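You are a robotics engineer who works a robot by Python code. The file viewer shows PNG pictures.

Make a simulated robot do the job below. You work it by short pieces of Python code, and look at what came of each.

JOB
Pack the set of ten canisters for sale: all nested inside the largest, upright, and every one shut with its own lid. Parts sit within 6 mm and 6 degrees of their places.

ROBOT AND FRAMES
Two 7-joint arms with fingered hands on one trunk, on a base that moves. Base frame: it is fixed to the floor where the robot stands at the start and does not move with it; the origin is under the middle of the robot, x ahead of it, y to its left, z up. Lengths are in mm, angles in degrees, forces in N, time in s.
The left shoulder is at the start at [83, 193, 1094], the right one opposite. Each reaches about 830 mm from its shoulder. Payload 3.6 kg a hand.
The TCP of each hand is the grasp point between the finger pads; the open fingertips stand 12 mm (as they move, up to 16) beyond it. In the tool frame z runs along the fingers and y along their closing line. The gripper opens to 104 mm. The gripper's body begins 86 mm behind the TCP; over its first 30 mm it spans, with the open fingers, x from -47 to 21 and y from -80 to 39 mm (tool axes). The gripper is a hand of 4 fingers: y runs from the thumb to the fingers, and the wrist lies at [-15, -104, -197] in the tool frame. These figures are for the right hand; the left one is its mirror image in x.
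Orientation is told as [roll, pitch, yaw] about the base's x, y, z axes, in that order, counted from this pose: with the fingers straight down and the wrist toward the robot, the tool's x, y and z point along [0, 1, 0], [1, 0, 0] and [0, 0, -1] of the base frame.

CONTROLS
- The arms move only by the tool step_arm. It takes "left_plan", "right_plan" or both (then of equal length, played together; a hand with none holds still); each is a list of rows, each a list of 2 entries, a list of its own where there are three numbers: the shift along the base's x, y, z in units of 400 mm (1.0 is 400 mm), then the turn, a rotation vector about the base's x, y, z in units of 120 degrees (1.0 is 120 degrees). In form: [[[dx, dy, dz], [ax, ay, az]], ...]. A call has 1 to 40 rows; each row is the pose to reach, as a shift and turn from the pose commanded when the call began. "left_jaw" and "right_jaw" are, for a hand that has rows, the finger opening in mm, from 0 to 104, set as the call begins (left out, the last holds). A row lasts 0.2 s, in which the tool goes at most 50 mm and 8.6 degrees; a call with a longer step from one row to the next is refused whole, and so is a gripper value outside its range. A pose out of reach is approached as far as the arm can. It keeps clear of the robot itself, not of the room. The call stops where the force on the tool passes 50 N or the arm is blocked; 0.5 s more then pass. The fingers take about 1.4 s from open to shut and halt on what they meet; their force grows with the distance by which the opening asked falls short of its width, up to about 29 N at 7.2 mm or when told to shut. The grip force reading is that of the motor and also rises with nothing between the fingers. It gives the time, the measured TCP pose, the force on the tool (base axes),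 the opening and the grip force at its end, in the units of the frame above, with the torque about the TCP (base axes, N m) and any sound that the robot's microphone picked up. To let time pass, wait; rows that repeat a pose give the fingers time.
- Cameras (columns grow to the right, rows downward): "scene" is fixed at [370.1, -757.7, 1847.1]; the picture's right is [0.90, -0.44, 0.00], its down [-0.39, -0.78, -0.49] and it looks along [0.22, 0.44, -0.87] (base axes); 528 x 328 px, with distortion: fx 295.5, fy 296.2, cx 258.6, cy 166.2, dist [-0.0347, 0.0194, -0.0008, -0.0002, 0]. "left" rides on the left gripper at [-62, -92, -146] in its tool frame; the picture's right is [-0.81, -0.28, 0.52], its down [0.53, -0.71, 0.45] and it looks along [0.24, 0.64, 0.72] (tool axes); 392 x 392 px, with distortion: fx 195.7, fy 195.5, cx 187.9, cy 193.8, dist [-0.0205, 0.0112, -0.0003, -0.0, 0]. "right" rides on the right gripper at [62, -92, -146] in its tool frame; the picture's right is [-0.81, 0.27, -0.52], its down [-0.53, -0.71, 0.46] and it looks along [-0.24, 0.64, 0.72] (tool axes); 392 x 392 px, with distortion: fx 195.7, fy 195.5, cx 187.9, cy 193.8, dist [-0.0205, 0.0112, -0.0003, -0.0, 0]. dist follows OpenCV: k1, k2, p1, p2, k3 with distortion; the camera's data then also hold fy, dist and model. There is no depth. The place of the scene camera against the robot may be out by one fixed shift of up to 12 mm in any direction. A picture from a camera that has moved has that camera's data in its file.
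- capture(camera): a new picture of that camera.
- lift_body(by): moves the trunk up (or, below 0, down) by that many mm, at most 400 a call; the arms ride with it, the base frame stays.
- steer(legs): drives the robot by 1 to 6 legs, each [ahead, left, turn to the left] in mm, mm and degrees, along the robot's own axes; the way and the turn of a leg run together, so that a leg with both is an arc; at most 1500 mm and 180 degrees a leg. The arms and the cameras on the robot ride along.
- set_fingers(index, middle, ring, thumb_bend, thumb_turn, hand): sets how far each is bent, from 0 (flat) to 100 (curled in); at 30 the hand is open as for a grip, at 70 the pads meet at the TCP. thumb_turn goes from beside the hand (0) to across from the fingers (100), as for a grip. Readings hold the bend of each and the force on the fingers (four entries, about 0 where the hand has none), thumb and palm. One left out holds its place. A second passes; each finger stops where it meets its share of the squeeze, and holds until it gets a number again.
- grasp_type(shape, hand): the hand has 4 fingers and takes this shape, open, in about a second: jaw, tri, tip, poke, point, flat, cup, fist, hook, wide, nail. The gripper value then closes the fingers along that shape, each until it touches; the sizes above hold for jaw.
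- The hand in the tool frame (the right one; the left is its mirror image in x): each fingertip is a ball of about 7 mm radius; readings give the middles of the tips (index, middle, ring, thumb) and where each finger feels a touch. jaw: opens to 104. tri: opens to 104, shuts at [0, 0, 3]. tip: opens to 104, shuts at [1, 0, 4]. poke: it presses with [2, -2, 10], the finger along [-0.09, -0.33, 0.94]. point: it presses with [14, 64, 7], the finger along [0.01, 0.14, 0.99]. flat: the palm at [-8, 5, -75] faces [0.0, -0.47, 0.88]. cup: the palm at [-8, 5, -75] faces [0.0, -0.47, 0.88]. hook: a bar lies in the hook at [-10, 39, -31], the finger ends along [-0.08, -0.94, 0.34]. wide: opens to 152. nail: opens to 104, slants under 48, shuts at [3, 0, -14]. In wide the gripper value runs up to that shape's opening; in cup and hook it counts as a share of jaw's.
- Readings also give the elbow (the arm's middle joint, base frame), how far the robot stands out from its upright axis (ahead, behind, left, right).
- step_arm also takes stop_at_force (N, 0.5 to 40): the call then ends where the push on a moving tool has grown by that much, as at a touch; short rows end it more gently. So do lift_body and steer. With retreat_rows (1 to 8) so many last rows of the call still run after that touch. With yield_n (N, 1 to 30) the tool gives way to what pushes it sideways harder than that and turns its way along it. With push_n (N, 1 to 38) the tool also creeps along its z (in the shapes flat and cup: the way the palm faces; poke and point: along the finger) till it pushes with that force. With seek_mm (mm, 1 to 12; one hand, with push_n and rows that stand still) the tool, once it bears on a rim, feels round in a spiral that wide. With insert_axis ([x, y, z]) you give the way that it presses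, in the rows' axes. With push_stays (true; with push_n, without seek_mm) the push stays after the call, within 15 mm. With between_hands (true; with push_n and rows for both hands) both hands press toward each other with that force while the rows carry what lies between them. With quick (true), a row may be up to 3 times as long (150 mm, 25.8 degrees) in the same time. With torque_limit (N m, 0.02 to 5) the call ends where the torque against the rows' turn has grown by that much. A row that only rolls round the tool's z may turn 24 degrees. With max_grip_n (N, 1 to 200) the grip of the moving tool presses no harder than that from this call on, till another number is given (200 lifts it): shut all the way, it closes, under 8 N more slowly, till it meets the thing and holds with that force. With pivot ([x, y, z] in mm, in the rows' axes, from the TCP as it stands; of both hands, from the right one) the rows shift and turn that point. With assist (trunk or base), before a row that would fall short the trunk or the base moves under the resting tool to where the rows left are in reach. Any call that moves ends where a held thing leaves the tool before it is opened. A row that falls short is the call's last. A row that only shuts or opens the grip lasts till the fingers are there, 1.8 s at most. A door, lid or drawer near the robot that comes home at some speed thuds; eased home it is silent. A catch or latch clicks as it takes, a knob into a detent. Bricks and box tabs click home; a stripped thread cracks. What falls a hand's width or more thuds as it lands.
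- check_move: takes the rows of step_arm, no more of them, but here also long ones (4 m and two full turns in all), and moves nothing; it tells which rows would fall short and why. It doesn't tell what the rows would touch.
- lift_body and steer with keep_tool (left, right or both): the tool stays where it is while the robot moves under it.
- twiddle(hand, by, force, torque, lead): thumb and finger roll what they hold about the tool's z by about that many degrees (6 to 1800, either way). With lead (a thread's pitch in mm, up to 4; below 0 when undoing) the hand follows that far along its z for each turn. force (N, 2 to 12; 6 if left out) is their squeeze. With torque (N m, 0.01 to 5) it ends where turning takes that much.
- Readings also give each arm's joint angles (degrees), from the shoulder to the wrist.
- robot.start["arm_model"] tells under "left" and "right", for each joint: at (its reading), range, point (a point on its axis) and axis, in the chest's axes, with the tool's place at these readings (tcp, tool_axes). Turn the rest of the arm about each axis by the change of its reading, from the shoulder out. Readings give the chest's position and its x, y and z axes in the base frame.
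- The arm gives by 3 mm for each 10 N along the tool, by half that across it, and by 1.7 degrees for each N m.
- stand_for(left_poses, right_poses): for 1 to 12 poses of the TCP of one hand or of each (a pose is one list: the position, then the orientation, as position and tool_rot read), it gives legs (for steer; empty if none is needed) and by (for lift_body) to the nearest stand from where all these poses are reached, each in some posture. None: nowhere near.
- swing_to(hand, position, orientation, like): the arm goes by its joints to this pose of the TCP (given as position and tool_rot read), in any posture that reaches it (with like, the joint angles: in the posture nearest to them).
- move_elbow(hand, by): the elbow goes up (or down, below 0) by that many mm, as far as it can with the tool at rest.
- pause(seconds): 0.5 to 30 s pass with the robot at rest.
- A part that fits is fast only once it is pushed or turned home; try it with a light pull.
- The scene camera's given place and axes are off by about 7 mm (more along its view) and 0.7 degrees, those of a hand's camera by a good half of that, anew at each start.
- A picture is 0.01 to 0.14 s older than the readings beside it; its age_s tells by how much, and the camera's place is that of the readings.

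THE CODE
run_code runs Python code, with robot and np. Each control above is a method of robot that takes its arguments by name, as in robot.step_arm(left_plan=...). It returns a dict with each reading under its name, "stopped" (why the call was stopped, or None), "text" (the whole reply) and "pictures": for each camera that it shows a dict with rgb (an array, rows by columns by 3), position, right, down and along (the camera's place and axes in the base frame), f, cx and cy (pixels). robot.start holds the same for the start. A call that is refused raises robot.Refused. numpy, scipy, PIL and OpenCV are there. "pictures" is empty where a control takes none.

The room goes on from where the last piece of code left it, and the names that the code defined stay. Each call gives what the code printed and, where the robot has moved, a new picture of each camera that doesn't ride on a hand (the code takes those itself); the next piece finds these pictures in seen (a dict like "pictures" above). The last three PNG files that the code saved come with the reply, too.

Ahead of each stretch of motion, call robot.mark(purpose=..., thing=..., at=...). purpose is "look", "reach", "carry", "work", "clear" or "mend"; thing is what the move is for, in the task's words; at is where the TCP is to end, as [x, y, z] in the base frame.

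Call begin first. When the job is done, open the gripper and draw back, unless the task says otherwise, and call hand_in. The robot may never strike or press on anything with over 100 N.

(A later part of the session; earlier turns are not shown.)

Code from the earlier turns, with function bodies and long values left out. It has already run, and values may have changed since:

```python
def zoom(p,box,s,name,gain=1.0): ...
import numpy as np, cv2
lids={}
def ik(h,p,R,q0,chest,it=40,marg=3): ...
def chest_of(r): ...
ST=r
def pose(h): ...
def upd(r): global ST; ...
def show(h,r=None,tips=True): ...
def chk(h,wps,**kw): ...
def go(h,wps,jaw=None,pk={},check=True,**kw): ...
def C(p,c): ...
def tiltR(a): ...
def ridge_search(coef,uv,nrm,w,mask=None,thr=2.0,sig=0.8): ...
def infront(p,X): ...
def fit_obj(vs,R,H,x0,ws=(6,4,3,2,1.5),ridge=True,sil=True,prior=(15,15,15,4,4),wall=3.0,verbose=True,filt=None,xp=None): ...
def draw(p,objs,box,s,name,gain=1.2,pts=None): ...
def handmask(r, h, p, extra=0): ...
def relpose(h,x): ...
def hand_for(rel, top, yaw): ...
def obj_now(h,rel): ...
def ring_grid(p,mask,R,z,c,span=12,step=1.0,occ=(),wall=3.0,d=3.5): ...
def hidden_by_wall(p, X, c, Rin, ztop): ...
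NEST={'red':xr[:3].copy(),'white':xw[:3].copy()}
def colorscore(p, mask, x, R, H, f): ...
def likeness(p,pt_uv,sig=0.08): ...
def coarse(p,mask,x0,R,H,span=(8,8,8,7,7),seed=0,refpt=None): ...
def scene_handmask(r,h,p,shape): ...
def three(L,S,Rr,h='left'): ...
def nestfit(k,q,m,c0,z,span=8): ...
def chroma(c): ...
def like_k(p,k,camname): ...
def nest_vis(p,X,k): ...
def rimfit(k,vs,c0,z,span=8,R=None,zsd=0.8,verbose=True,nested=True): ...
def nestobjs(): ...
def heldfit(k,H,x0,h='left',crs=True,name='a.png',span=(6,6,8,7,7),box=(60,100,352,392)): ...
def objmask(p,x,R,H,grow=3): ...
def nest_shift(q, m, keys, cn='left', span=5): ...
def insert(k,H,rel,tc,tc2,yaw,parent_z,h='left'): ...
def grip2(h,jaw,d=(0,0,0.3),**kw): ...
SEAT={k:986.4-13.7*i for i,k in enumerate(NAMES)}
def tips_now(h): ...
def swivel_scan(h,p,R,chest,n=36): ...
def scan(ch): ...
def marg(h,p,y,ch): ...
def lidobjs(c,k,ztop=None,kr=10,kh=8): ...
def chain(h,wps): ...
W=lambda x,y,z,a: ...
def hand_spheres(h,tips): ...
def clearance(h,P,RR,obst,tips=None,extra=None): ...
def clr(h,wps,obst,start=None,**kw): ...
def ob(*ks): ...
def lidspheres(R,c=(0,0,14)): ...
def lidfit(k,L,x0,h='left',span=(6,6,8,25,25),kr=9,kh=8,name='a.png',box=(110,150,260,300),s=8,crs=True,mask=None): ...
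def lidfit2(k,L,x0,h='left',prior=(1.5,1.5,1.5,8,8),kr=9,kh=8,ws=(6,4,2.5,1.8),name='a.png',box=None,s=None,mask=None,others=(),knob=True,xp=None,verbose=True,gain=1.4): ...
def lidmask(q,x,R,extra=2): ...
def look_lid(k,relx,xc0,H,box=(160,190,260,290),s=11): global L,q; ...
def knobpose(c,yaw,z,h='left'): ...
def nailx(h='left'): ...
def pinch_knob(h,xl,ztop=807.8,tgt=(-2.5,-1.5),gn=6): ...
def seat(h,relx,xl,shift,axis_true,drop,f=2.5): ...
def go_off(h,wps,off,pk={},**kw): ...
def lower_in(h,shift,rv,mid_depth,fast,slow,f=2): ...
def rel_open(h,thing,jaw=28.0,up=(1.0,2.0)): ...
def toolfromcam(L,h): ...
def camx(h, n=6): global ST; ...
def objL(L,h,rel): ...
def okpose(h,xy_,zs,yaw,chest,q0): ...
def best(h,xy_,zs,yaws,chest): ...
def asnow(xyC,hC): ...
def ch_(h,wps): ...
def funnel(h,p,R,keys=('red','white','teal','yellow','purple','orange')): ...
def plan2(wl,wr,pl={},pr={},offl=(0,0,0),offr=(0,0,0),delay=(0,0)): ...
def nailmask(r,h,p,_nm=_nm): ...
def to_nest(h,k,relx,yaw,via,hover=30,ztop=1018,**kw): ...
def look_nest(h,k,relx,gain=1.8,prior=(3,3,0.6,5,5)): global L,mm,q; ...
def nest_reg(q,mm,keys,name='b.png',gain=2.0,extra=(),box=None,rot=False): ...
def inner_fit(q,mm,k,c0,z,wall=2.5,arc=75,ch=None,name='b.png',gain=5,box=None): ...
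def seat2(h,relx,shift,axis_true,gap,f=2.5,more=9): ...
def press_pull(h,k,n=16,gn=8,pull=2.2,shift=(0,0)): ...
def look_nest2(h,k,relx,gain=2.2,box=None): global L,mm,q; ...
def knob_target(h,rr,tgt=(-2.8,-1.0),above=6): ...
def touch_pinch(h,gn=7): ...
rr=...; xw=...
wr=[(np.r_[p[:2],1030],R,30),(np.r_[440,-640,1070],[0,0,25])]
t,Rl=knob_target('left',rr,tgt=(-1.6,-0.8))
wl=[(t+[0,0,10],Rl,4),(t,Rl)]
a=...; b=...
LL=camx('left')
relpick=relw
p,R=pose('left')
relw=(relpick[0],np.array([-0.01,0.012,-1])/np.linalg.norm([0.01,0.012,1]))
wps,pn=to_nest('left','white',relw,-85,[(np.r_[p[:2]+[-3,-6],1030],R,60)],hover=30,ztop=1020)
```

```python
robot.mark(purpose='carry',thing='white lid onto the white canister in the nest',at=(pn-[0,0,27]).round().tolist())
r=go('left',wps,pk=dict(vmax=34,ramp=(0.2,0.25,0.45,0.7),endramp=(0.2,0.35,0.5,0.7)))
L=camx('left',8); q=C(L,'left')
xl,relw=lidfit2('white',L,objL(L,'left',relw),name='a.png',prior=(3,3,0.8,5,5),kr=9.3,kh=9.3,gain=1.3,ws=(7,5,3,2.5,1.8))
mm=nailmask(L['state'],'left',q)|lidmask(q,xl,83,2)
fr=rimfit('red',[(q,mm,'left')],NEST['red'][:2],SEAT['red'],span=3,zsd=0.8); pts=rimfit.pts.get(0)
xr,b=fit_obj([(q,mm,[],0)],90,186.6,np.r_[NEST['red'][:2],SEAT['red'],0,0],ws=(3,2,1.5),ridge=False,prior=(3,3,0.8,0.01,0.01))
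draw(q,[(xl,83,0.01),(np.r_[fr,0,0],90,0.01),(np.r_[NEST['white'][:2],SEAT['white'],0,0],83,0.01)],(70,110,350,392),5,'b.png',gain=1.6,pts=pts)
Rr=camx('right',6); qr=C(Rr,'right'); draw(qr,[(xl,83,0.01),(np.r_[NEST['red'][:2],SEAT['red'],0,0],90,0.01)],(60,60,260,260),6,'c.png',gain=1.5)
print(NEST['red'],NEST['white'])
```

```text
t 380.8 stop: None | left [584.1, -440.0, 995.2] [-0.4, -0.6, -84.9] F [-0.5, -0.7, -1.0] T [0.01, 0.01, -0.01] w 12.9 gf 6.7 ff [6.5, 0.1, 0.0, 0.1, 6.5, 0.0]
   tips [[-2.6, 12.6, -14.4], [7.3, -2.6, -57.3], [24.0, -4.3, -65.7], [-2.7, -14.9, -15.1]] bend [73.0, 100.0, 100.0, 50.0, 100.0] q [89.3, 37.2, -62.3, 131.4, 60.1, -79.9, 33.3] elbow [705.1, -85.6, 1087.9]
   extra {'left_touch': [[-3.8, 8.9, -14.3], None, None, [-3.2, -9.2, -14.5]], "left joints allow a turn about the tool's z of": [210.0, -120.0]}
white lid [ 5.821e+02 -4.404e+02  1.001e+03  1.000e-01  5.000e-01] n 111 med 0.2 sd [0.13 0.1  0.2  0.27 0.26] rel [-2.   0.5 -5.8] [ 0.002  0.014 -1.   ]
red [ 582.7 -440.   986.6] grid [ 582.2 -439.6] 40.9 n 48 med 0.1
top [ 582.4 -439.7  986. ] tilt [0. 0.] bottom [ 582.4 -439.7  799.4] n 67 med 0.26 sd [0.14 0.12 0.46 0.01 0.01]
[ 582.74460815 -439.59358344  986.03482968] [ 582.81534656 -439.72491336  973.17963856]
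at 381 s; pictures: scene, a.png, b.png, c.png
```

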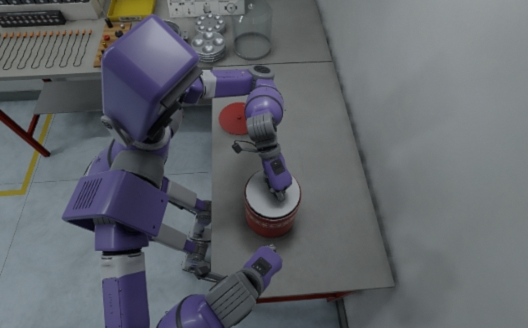

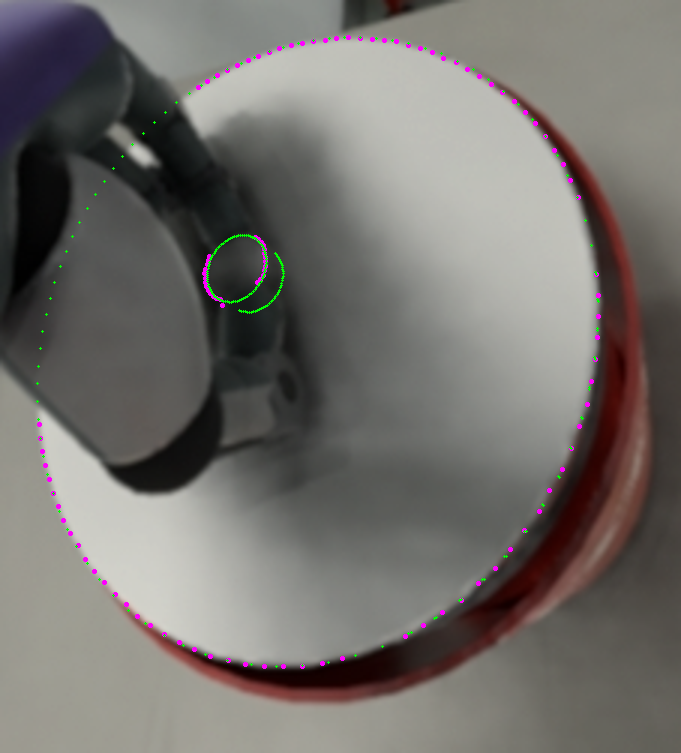

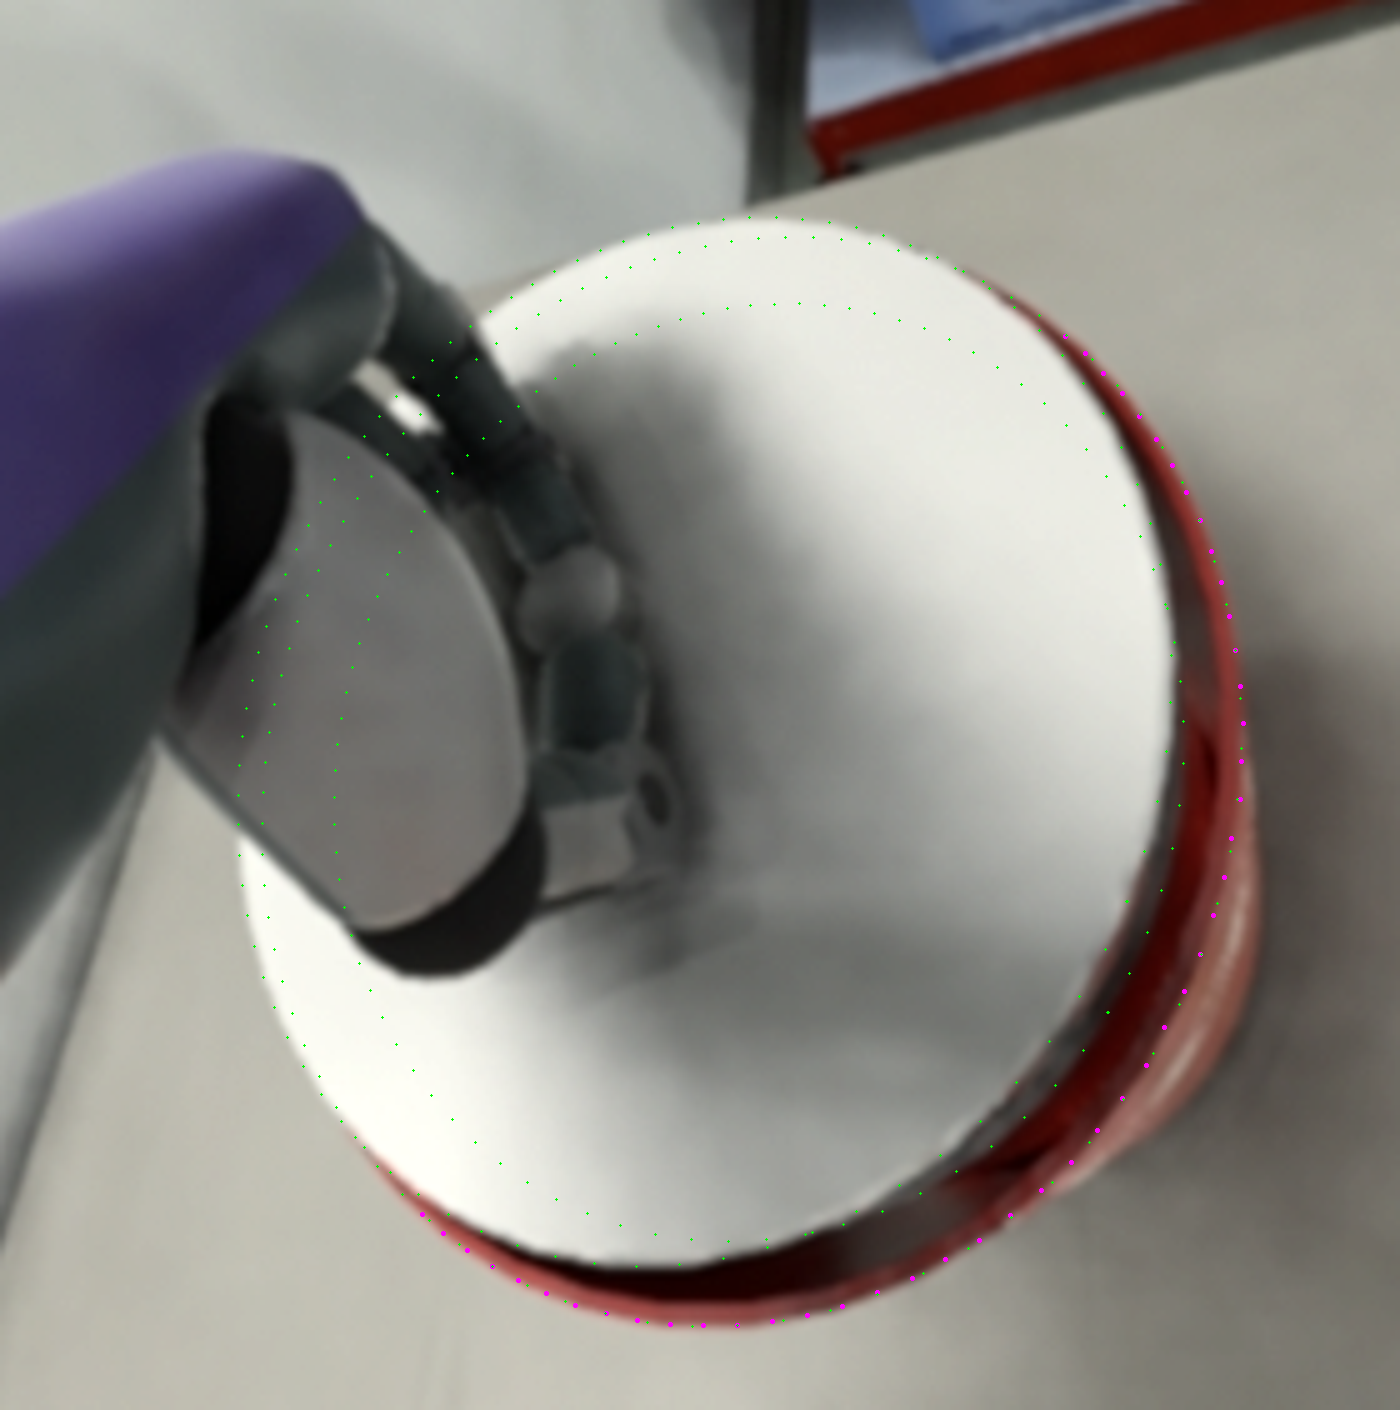

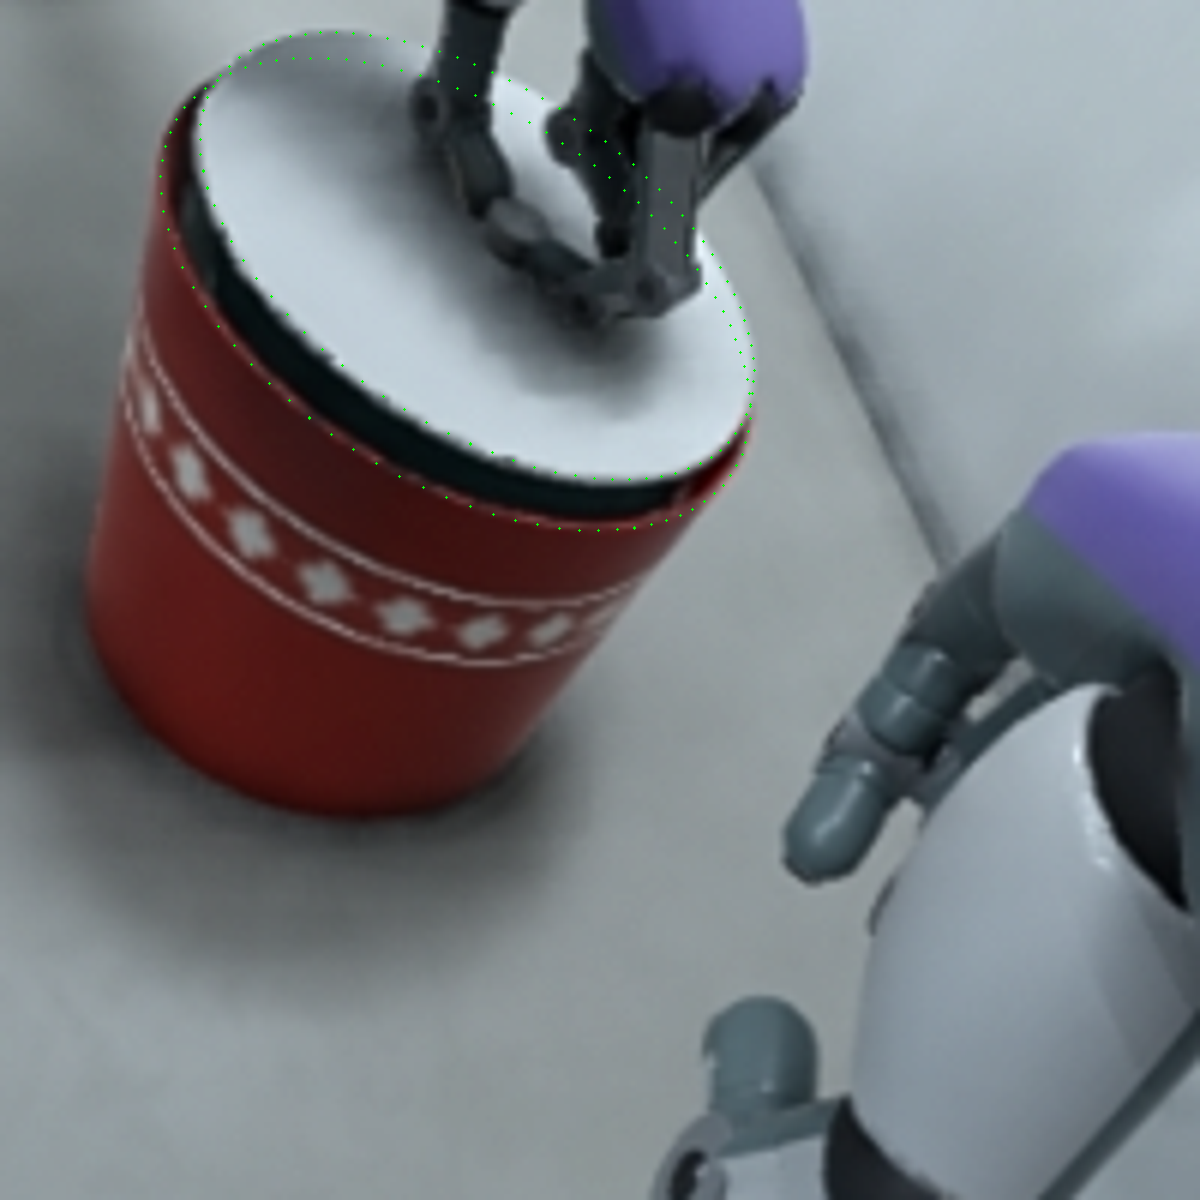

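```python
seat2('left',relw,(0.7,0.7),(0.0,0.017,-1),20)
L=camx('left',8); q=C(L,'left'); x=objL(L,'left',relw)
xl2,_=lidfit2('white',L,x,name=None,prior=(2,2,1,5,5),kr=9.3,kh=9.3,ws=(3,2.5,1.8))
mm=nailmask(L['state'],'left',q)|lidmask(q,xl2,83,1)
fr=rimfit('red',[(q,mm,'left')],NEST['red'][:2],SEAT['red'],span=3,zsd=1.5); print('lid - red rim',(xl2[:3]-fr).round(1))
zoom(L,(70,110,350,392),4,'b.png',1.6)
```

```text
t 383.1 stop: stopped in row 9 (left hand): the force on the tool changed by as much as was asked; the commanded pose now lies on the row's line, as far along as the tool got | left [584.7, -439.1, 970.8] [-0.2, -0.9, -84.9] F [0.7, 0.1, 1.5] T [-0.01, 0.0, 0.0] w 13.0 gf 7.0 ff [7.1, 0.0, 0.0, 0.1, 7.0, 0.0]
   tips [[-2.6, 12.6, -14.4], [7.3, -2.6, -57.3], [24.0, -4.3, -65.7], [-2.7, -14.9, -15.1]] bend [73.0, 100.0, 100.0, 50.0, 100.0] q [85.9, 38.1, -64.2, 131.3, 55.8, -77.4, 32.3] elbow [695.5, -77.5, 1078.8]
   extra {'left_touch': [[-2.9, 8.8, -13.1], None, None, [-2.9, -10.5, -15.3]], "left joints allow a turn about the tool's z of": [210.0, -120.0], 'stopped in row 9 (left hand)': "the force on the tool changed by as much as was asked; the commanded pose now lies on the row's line, as far along as the tool got"}
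went down 24.4
white lid [ 5.833e+02 -4.399e+02  9.769e+02 -1.000e-01  3.000e-01] n 104 med 0.14 sd [0.14 0.19 0.17 0.3  0.27] rel [-1.3  1.2 -6.6] [ 0.002  0.014 -1.   ]
red [ 582.5 -439.4  986.4] grid [ 582.2 -439.1] 71.5 n 91 med 0.11
lid - red rim [ 0.9 -0.5 -9.5]
at 383 s; pictures: scene, b.png
```

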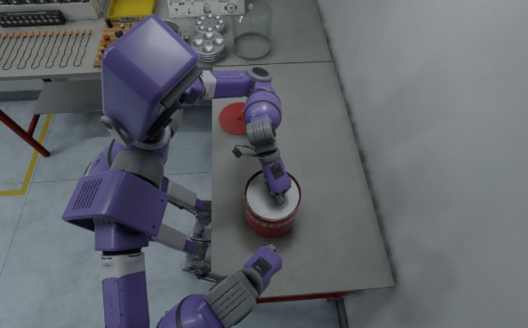

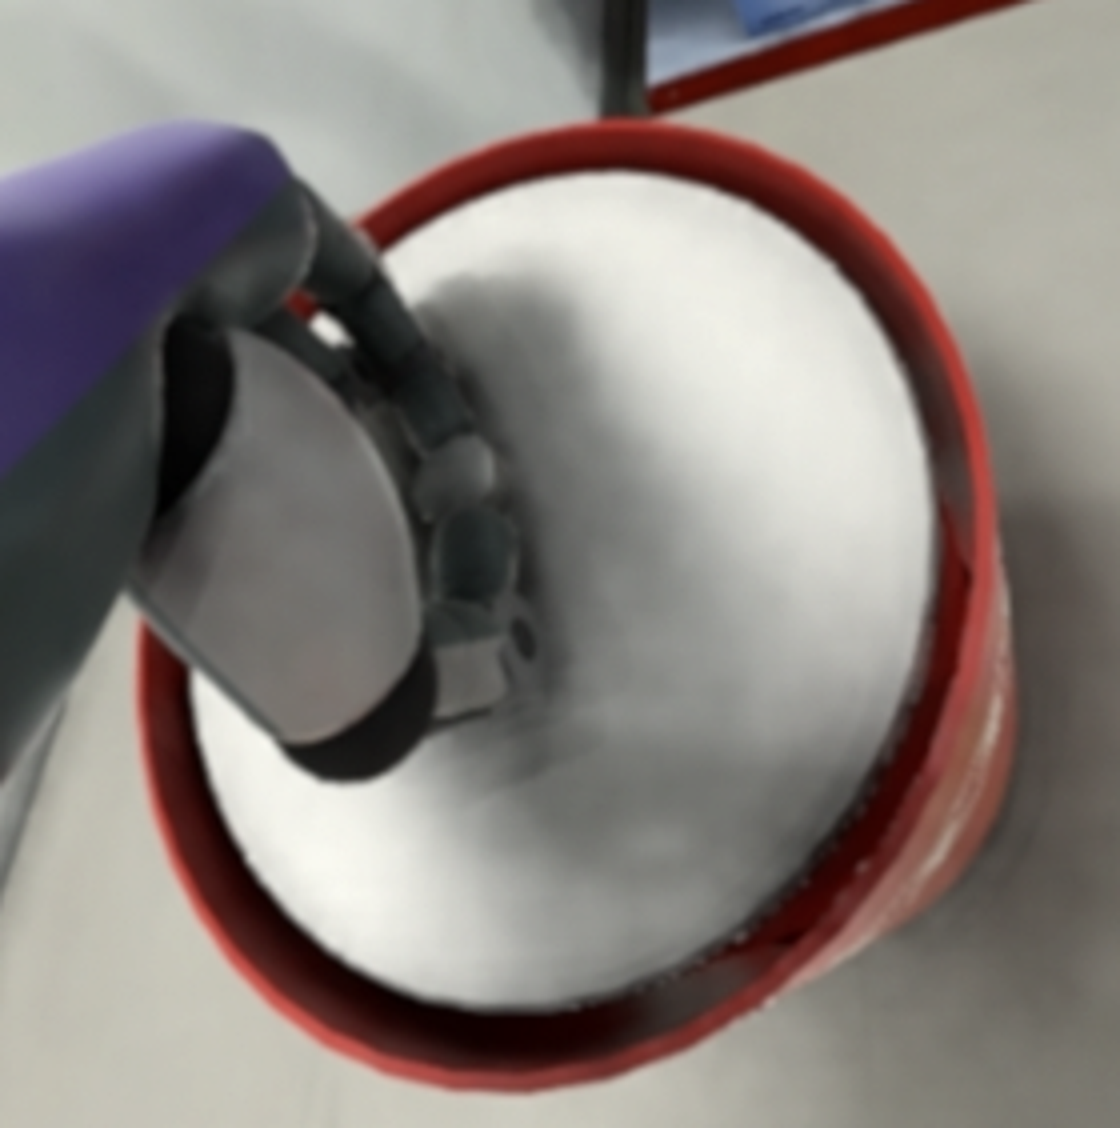

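```python
ok=press_pull('left','white',n=22,gn=8,pull=1.2)
p,R=pose('left'); pr_,Rr_=knobpose(lids['red'],-100,850)
wl=[(np.r_[p[:2],1024],R,25),(np.r_[680,-230,1010],[0,0,-95],100),(pr_+[10,-25,60],Rr_,50),(pr_,Rr_)]
clr('left',wl[1:],ob('red'),start=(np.r_[p[:2],1012],R),extra=nailx()); print(chk('left',wl+[(pr_-[0,0,52],Rr_)]))
```

```text
t 384.4 stop: None | left [583.6, -439.6, 968.3] [0.0, -1.6, -85.2] F [0.2, 6.0, 21.9] T [0.08, 0.04, 0.01] w 15.4 gf 8.1 ff [15.4, 0.0, 0.1, 0.1, 26.5, 0.1]
   tips [[-3.0, 14.2, -14.8], [7.3, -2.6, -57.3], [24.0, -4.3, -65.7], [-3.1, -14.9, -15.7]] bend [74.0, 100.0, 100.0, 50.0, 100.0] q [85.1, 38.3, -64.3, 131.4, 54.8, -76.5, 31.9] elbow [696.6, -75.3, 1074.6]
   extra {'left_mean force': [0.71, 3.59, 15.13], 'left_touch': [[-4.4, 12.7, -11.0], None, None, [-0.7, -13.8, -10.9]], 'right_mean force': [0.37, -0.14, 0.11], "left joints allow a turn about the tool's z of": [210.0, -120.0], 'heard': 'snap'}
t 385.3 stop: None | left [585.2, -438.8, 970.4] [-0.1, -0.9, -85.1] F [-1.7, -0.2, -6.3] T [0.0, -0.04, -0.05] w 12.5 gf 8.2 ff [6.7, 0.0, 0.0, 0.0, 6.5, 0.0]
   tips [[-3.5, 12.9, -13.3], [7.3, -2.6, -57.3], [24.0, -4.3, -65.7], [-3.1, -15.2, -14.7]] bend [73.0, 100.0, 100.0, 50.0, 100.0] q [85.8, 38.0, -63.9, 131.4, 55.9, -77.6, 32.2] elbow [694.4, -76.5, 1074.8]
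   extra {'left_touch': [[-2.6, 8.3, -13.6], None, None, [-2.3, -10.5, -14.7]], "left joints allow a turn about the tool's z of": [210.0, -120.0]}
clearance {'red': (31.1, 10, [-4.0, 13.0, -13.0])}
every row is in reach
at 385 s; pictures: scene
```

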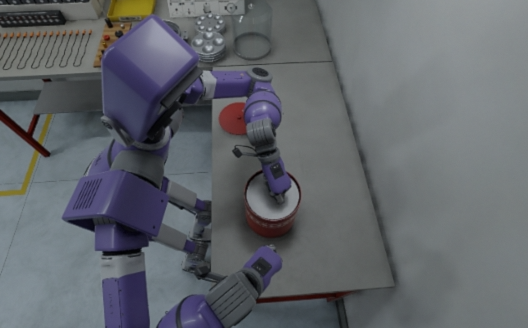

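```python
rel_open('left','white lid',jaw=26.0,up=(-2.0,0.0))
p,R=pose('left'); wl[0]=(np.r_[p[:2],1024],R,25)
qq,e,a_,pts=ik('left',pr_,Rr_,ST['left_joint angles'],chest_of(ST)); print(pts.round()[[3,5]])
robot.mark(purpose='reach',thing='red lid',at=[round(pr_[0]),round(pr_[1]),801])
r=go('left',wl,pk=dict(vmax=44,ramp=(0.25,0.5,0.75),endramp=(0.25,0.5,0.8)))
LL=camx('left'); ql=C(LL,'left')
xr_,rr=lidfit2('red',LL,np.r_[lids['red'][:2],807.8,0,0],name='a.png',prior=(6,6,0.5,0.01,0.01),kr=9.3,kh=9.3,gain=1.5,ws=(8,6,4,2.5,1.8))
```

```text
t 386.2 stop: None | left [585.8, -439.2, 972.3] [0.0, -1.1, -85.1] F [0.4, 0.8, -0.7] T [0.0, 0.01, -0.02] w 20.4 gf 0.1 ff [0.1, 0.0, 0.0, 0.0, 0.0, 0.0]
   tips [[-3.0, 16.4, -14.0], [7.3, -2.6, -57.3], [24.0, -4.3, -65.7], [-3.5, -19.3, -15.8]] bend [72.0, 100.0, 100.0, 50.0, 100.0] q [85.9, 38.0, -63.7, 131.3, 55.9, -77.5, 32.1] elbow [694.4, -76.5, 1074.8]
   extra {"left joints allow a turn about the tool's z of": [210.0, -120.0]}
[[ 476.  212. 1216.]
 [ 689.  113. 1047.]]
t 389.8 stop: None | left [656.1, 13.3, 850.0] [0.2, -0.2, -100.1] F [-0.6, -0.3, -0.1] T [-0.02, 0.0, -0.01] w 25.8 gf 0.3 ff [0.0, 0.1, 0.1, 0.0, 0.1, 0.0]
   tips [[-2.1, 20.7, -12.4], [9.4, -4.5, -47.4], [24.7, -6.6, -54.7], [-2.2, -20.9, -14.9]] bend [71.0, 93.0, 95.0, 50.0, 100.0] q [80.0, 113.3, -100.0, 112.9, 140.4, -43.1, -107.4] elbow [503.0, 200.0, 1250.8]
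   extra {"left joints allow a turn about the tool's z of": [150.0, -90.0]}
red lid [655.9  12.2 807.2   0.   -0. ] n 122 med 0.2 sd [0.11 0.09 0.22 0.01 0.01] rel [ 0.1  0.8 42.7] [ 0.003  0.003 -1.   ]
at 390 s; pictures: scene, a.png
```

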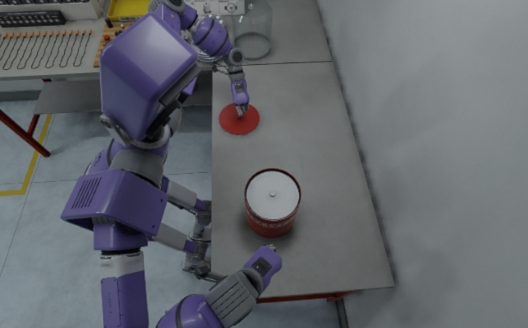

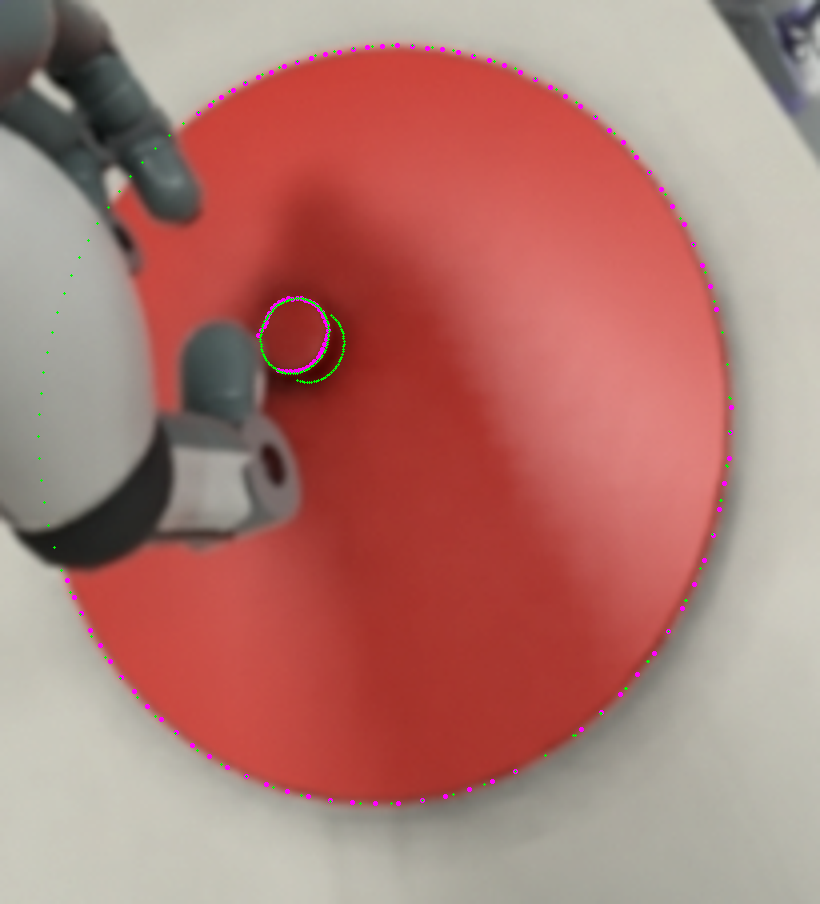

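```python
t,Rl=knob_target('left',rr,tgt=(-2.0,-0.8))
print(chk('left',[(t-[0,0,10],Rl),(t+[6,-30,120],Rl,60),(np.r_[665,-230,1030],[0,0,-95],100),(np.r_[584,-440,1025],[0,0,-85],15),(np.r_[584,-440,980],[0,0,-85])]))
go('left',[(t+[0,0,10],Rl,4),(t,Rl)],pk=dict(vmax=16,ramp=(0.5,),endramp=(0.4,0.7)))
touch_pinch('left',7)
LL=camx('left'); ql=C(LL,'left')
xl,relr=lidfit2('red',LL,np.r_[xr_[:3],0,0],name='a.png',prior=(3,3,1,3,3),kr=9.3,kh=9.3,gain=1.5); relpick=relr
p,R=pose('left'); relr=(relpick[0]+[0,0,0.5],np.array([0,0.012,-1])/np.linalg.norm([0.0,0.012,1]))
wps,pn=to_nest('left','red',relr,-85,[(p+[8,-30,130],R,60),(np.r_[665,-215,1030],[0,0,-95],80)],hover=24,ztop=1022)
```

```text
every row is in reach
t 391.3 stop: None | left [656.0, 10.0, 806.9] [-0.2, 0.1, -100.0] F [-0.7, -0.1, 0.3] T [-0.01, -0.01, -0.02] w 25.8 gf 0.0 ff [0.0, 0.0, 0.1, 0.1, 0.0, 0.0]
   tips [[-2.1, 20.7, -12.4], [9.4, -4.5, -47.4], [24.7, -6.6, -54.7], [-2.2, -20.9, -14.9]] bend [71.0, 93.0, 95.0, 50.0, 100.0] q [80.8, 106.7, -106.5, 108.2, 143.2, -38.4, -112.2] elbow [526.2, 196.3, 1227.3]
   extra {"left joints allow a turn about the tool's z of": [150.0, -90.0]}
t 392.5 stop: stopped in row 4 (left hand): the force on the tool changed by as much as was asked; the commanded pose now lies on the row's line, as far along as the tool got | left [656.9, 10.2, 801.1] [-0.2, 0.1, -100.0] F [-0.1, 0.0, 0.9] T [-0.02, 0.01, 0.01] w 26.0 gf 0.1 ff [0.7, 0.0, 0.0, 0.0, 0.1, 0.0]
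   extra {'left_touch': [[-6.3, 16.5, -5.4], None, None, None], "left joints allow a turn about the tool's z of": [150.0, -90.0], 'stopped in row 4 (left hand)': "the force on the tool changed by as much as was asked; the commanded pose now lies on the row's line, as far along as the tool got"}
t 394.4 stop: None | left [656.5, 10.6, 801.2] [-0.2, 0.0, -100.0] F [0.1, 2.2, 3.9] T [-0.04, 0.03, -0.03] w 12.7 gf 7.1 ff [11.4, 0.0, 0.0, 0.1, 10.5, 0.1]
   tips [[-3.7, 12.2, -14.5], [9.0, -4.1, -55.9], [25.7, -6.2, -63.1], [-3.4, -15.5, -14.9]] bend [74.0, 99.0, 100.0, 50.0, 100.0] q [81.2, 105.8, -107.6, 107.1, 144.2, -38.2, -113.5] elbow [530.7, 195.9, 1221.5]
   extra {'left_mean force': [0.25, 1.04, 3.36], 'left_touch': [[-4.9, 10.0, -11.1], None, None, [-2.5, -11.1, -15.3]], 'right_mean force': [-0.27, 0.07, 0.15], "left joints allow a turn about the tool's z of": [150.0, -90.0]}
red lid [ 6.540e+02  1.130e+01  8.068e+02 -2.000e-01  2.000e-01] n 112 med 0.13 sd [0.13 0.09 0.16 0.25 0.19] rel [-2.8  0.3 -6. ] [-0.001 -0.003 -1.   ]
clearance {'red': (33.6, 60, [-0.0, -87.0, -4.0])}
every row is in reach
[(81, 1025), (73, 1024), (65, 1024), (57, 1024), (49, 1024), (41, 1023), (34, 1023), (26, 1023), (18, 1023), (10, 1022), (3, 1019), (0, 1012), (0, 1007), (0, 1005)]
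{}
at 394 s; pictures: scene, a.png
```

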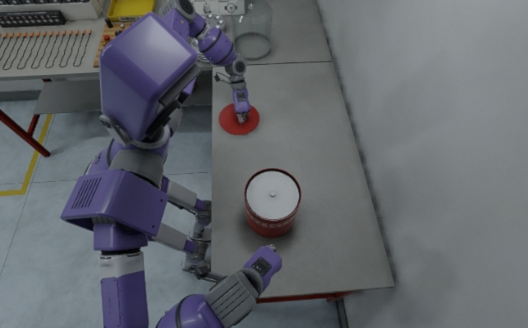

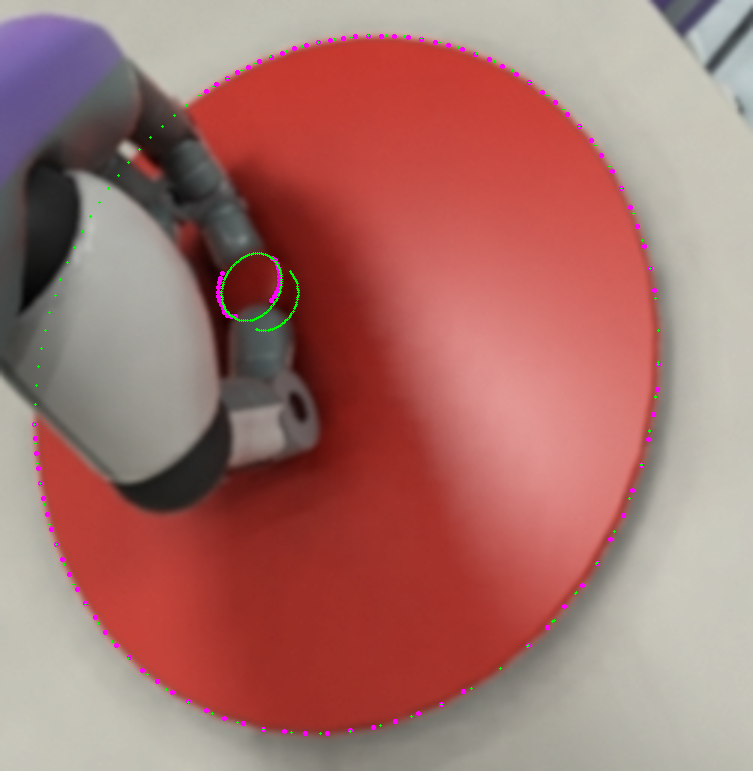

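```python
robot.mark(purpose='carry',thing='red lid onto the red canister',at=(pn-[0,0,20]).round().tolist())
r=go('left',wps,pk=dict(vmax=34,ramp=(0.2,0.25,0.45,0.7),endramp=(0.2,0.35,0.5,0.7)))
L=camx('left',8); q=C(L,'left')
xl,relr=lidfit2('red',L,objL(L,'left',relr),name='a.png',prior=(3,3,0.8,5,5),kr=9.3,kh=9.3,gain=1.6,ws=(6,4,3,2,1.5))
mm=nailmask(L['state'],'left',q)|lidmask(q,xl,90,2)
fr=rimfit('red',[(q,mm,'left')],NEST['red'][:2],SEAT['red'],span=3,zsd=0.8)
xr,b=fit_obj([(q,mm,[],0)],90,186.6,np.r_[NEST['red'][:2],SEAT['red'],0,0],ws=(3,2,1.5),ridge=False,prior=(3,3,0.8,0.01,0.01))
draw(q,[(xl,90,0.01),(xr,90,186.6)],(70,110,350,392),5,'b.png',gain=1.8,pts=fit_obj.pts[0])
Rr=camx('right',6); qr=C(Rr,'right'); draw(qr,[(xl,90,0.01),(np.r_[NEST['red'][:2],SEAT['red'],0,0],90,0.01)],(60,40,220,200),7,'c.png',gain=1.8)
```

```text
t 399.5 stop: None | left [586.6, -440.2, 1004.9] [-0.2, -0.8, -85.1] F [-0.1, 0.7, -0.3] T [-0.03, 0.01, 0.02] w 12.2 gf 6.9 ff [7.8, 0.1, 0.0, 0.0, 7.7, 0.1]
   tips [[-3.4, 13.2, -13.3], [8.2, -1.9, -58.5], [25.4, -4.3, -64.7], [-2.1, -16.8, -14.7]] bend [74.0, 100.0, 100.0, 50.0, 100.0] q [86.2, 35.2, -57.1, 131.2, 60.1, -84.1, 31.1] elbow [697.3, -90.7, 1081.4]
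   extra {'left_touch': [[-3.5, 7.8, -12.6], None, None, [-2.0, -9.6, -15.0]], "left joints allow a turn about the tool's z of": [210.0, -170.0]}
red lid [ 5.8400e+02 -4.4010e+02  1.0086e+03  8.0000e-01 -8.0000e-01] n 112 med 0.18 sd [0.13 0.12 0.17 0.25 0.23] rel [-1.8 -0.2 -4.9] [-0.019  0.027 -0.999]
red [ 582.8 -440.2  986.4] grid [ 581.2 -440.1] 16.4 n 18 med 0.11
top [ 581.9 -440.3  986.4] tilt [-0. -0.] bottom [ 581.9 -440.3  799.8] n 40 med 0.19 sd [0.28 0.22 0.8  0.01 0.01]
at 399 s; pictures: scene, a.png, b.png, c.png
```

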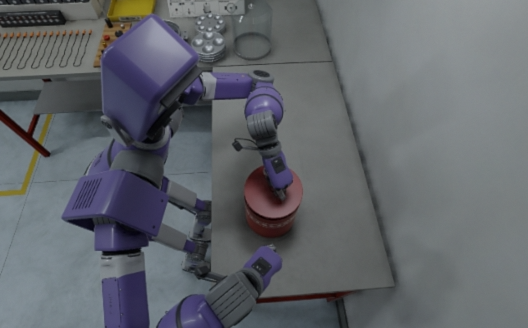

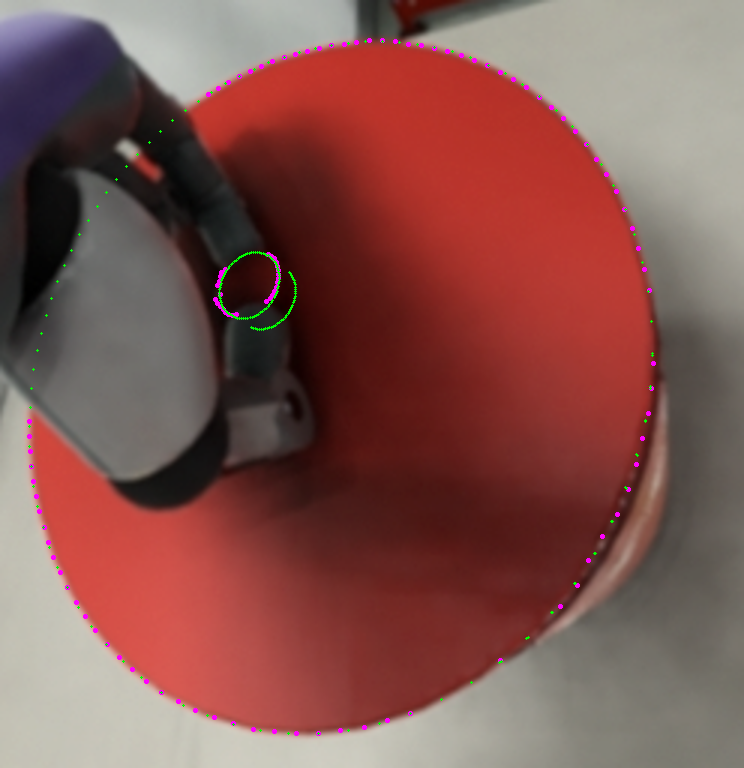

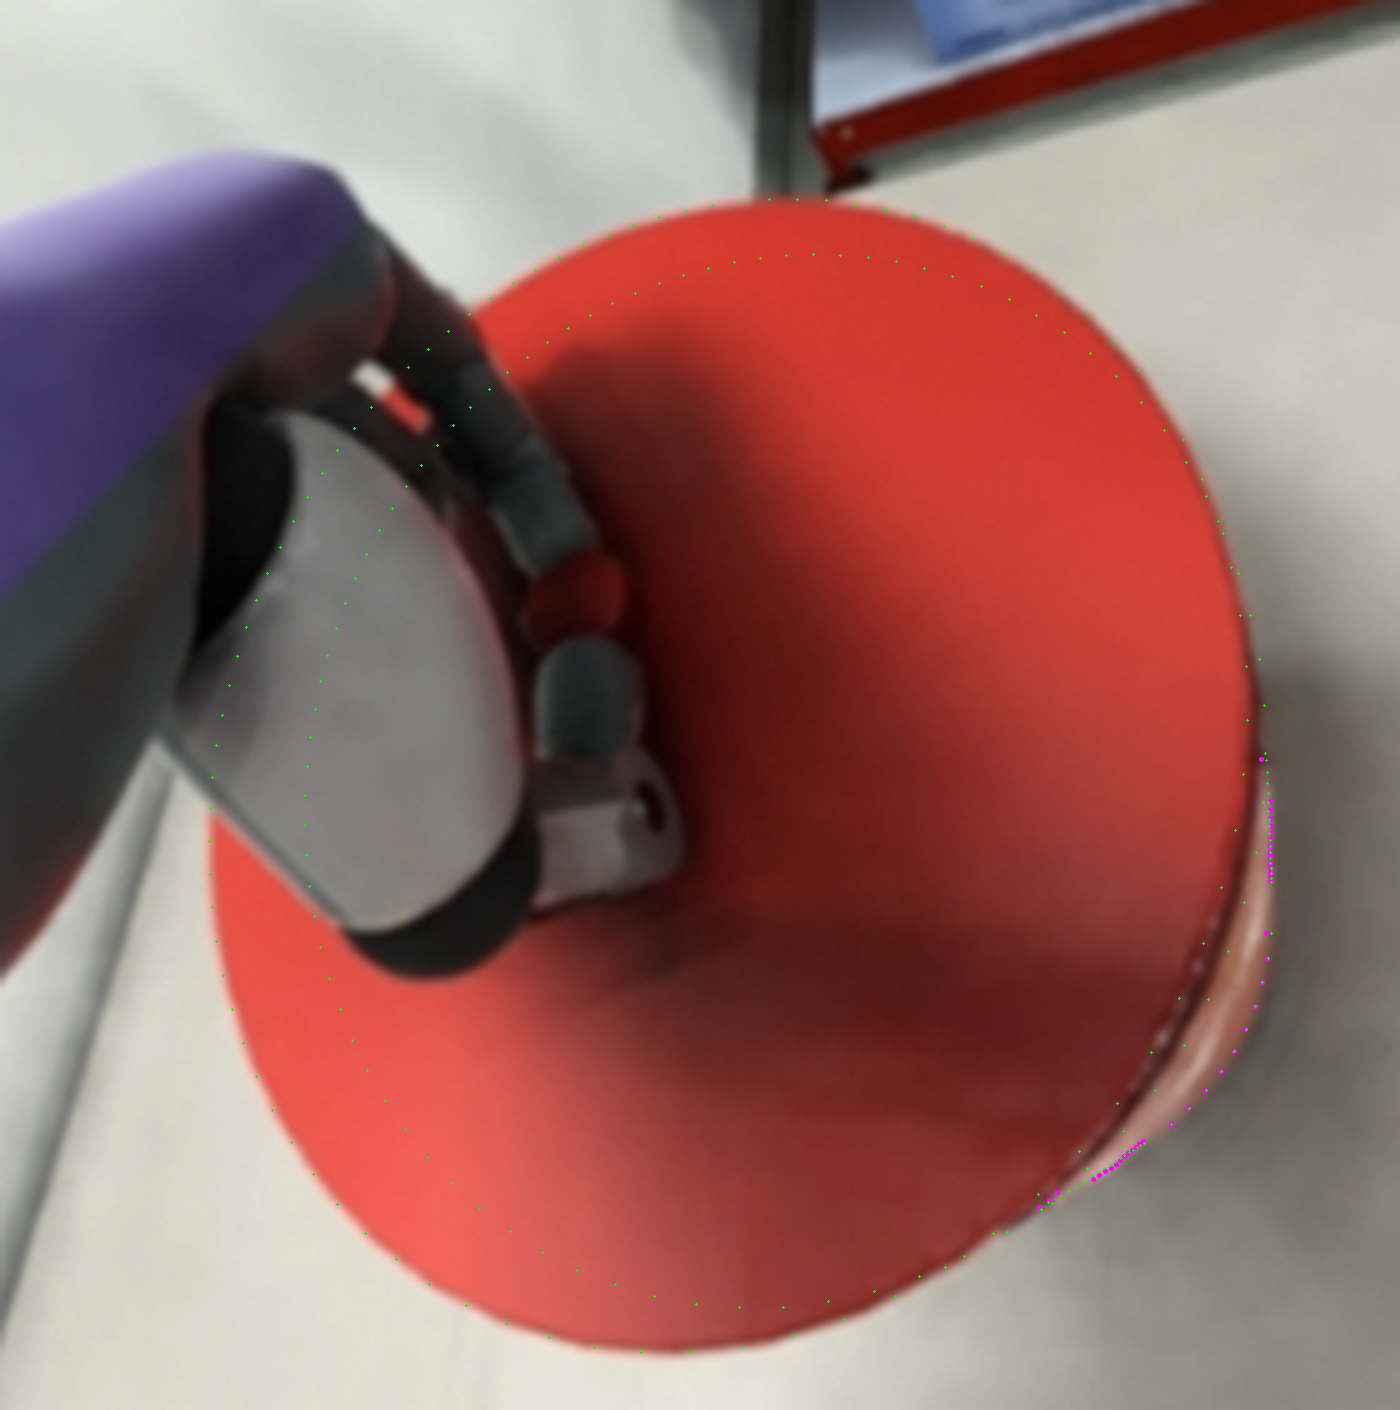

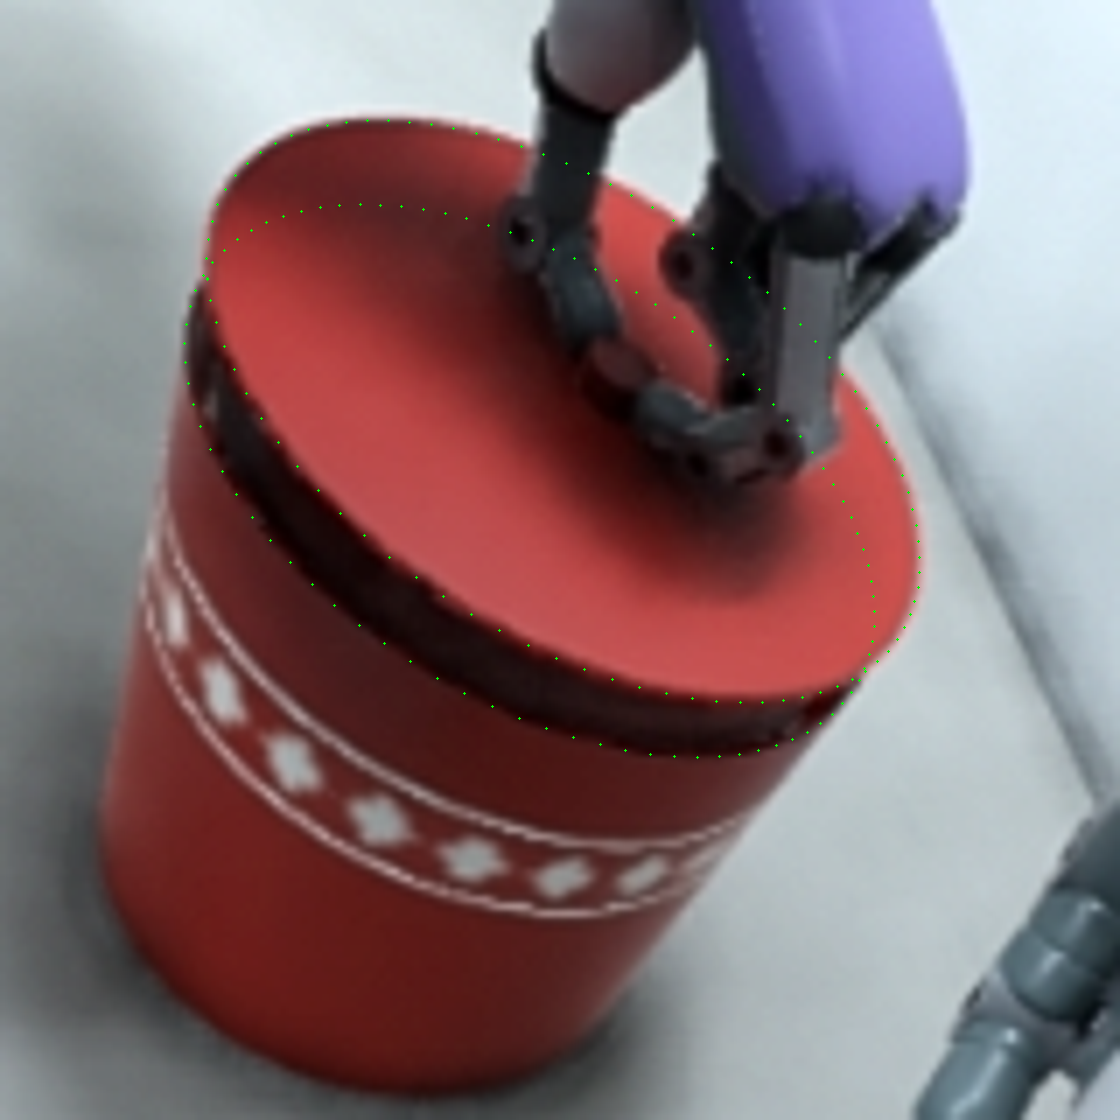

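```python
seat2('left',relr,(-1.1,0.0),(-0.016,0.027,-1),15)
L=camx('left',8); q=C(L,'left'); x=objL(L,'left',relr)
xl2,_=lidfit2('red',L,x,name=None,prior=(2,2,1,5,5),kr=9.3,kh=9.3,ws=(3,2.5,1.8))
Rr=camx('right',6); qr=C(Rr,'right'); zoom(Rr,(60,40,220,200),7,'c.png',2.2)
zoom(L,(70,110,350,392),4,'b.png',1.8)
```

```text
t 401.6 stop: stopped in row 8 (left hand): the force on the tool changed by as much as was asked; the commanded pose now lies on the row's line, as far along as the tool got | left [585.8, -438.9, 983.8] [-0.5, -1.1, -85.1] F [0.1, -1.4, 1.0] T [-0.03, -0.02, 0.02] w 12.8 gf 6.8 ff [8.3, 0.0, 0.0, 0.0, 8.0, 0.0]
   tips [[-2.9, 13.5, -13.8], [8.2, -1.9, -58.5], [25.4, -4.3, -64.7], [-1.3, -15.9, -14.7]] bend [74.0, 100.0, 100.0, 50.0, 100.0] q [83.1, 36.1, -58.3, 131.4, 57.0, -81.6, 30.3] elbow [693.6, -82.0, 1065.6]
   extra {'left_touch': [[-2.6, 7.9, -13.2], None, None, [-2.3, -10.9, -14.6]], "left joints allow a turn about the tool's z of": [210.0, -120.0], 'stopped in row 8 (left hand)': "the force on the tool changed by as much as was asked; the commanded pose now lies on the row's line, as far along as the tool got"}
went down 21.1
red lid [ 5.830e+02 -4.388e+02  9.894e+02 -2.000e-01  3.000e-01] n 116 med 0.14 sd [0.12 0.1  0.16 0.23 0.21] rel [-2.1  0.3 -5.6] [-0.003  0.017 -1.   ]
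at 402 s; pictures: scene, c.png, b.png
```

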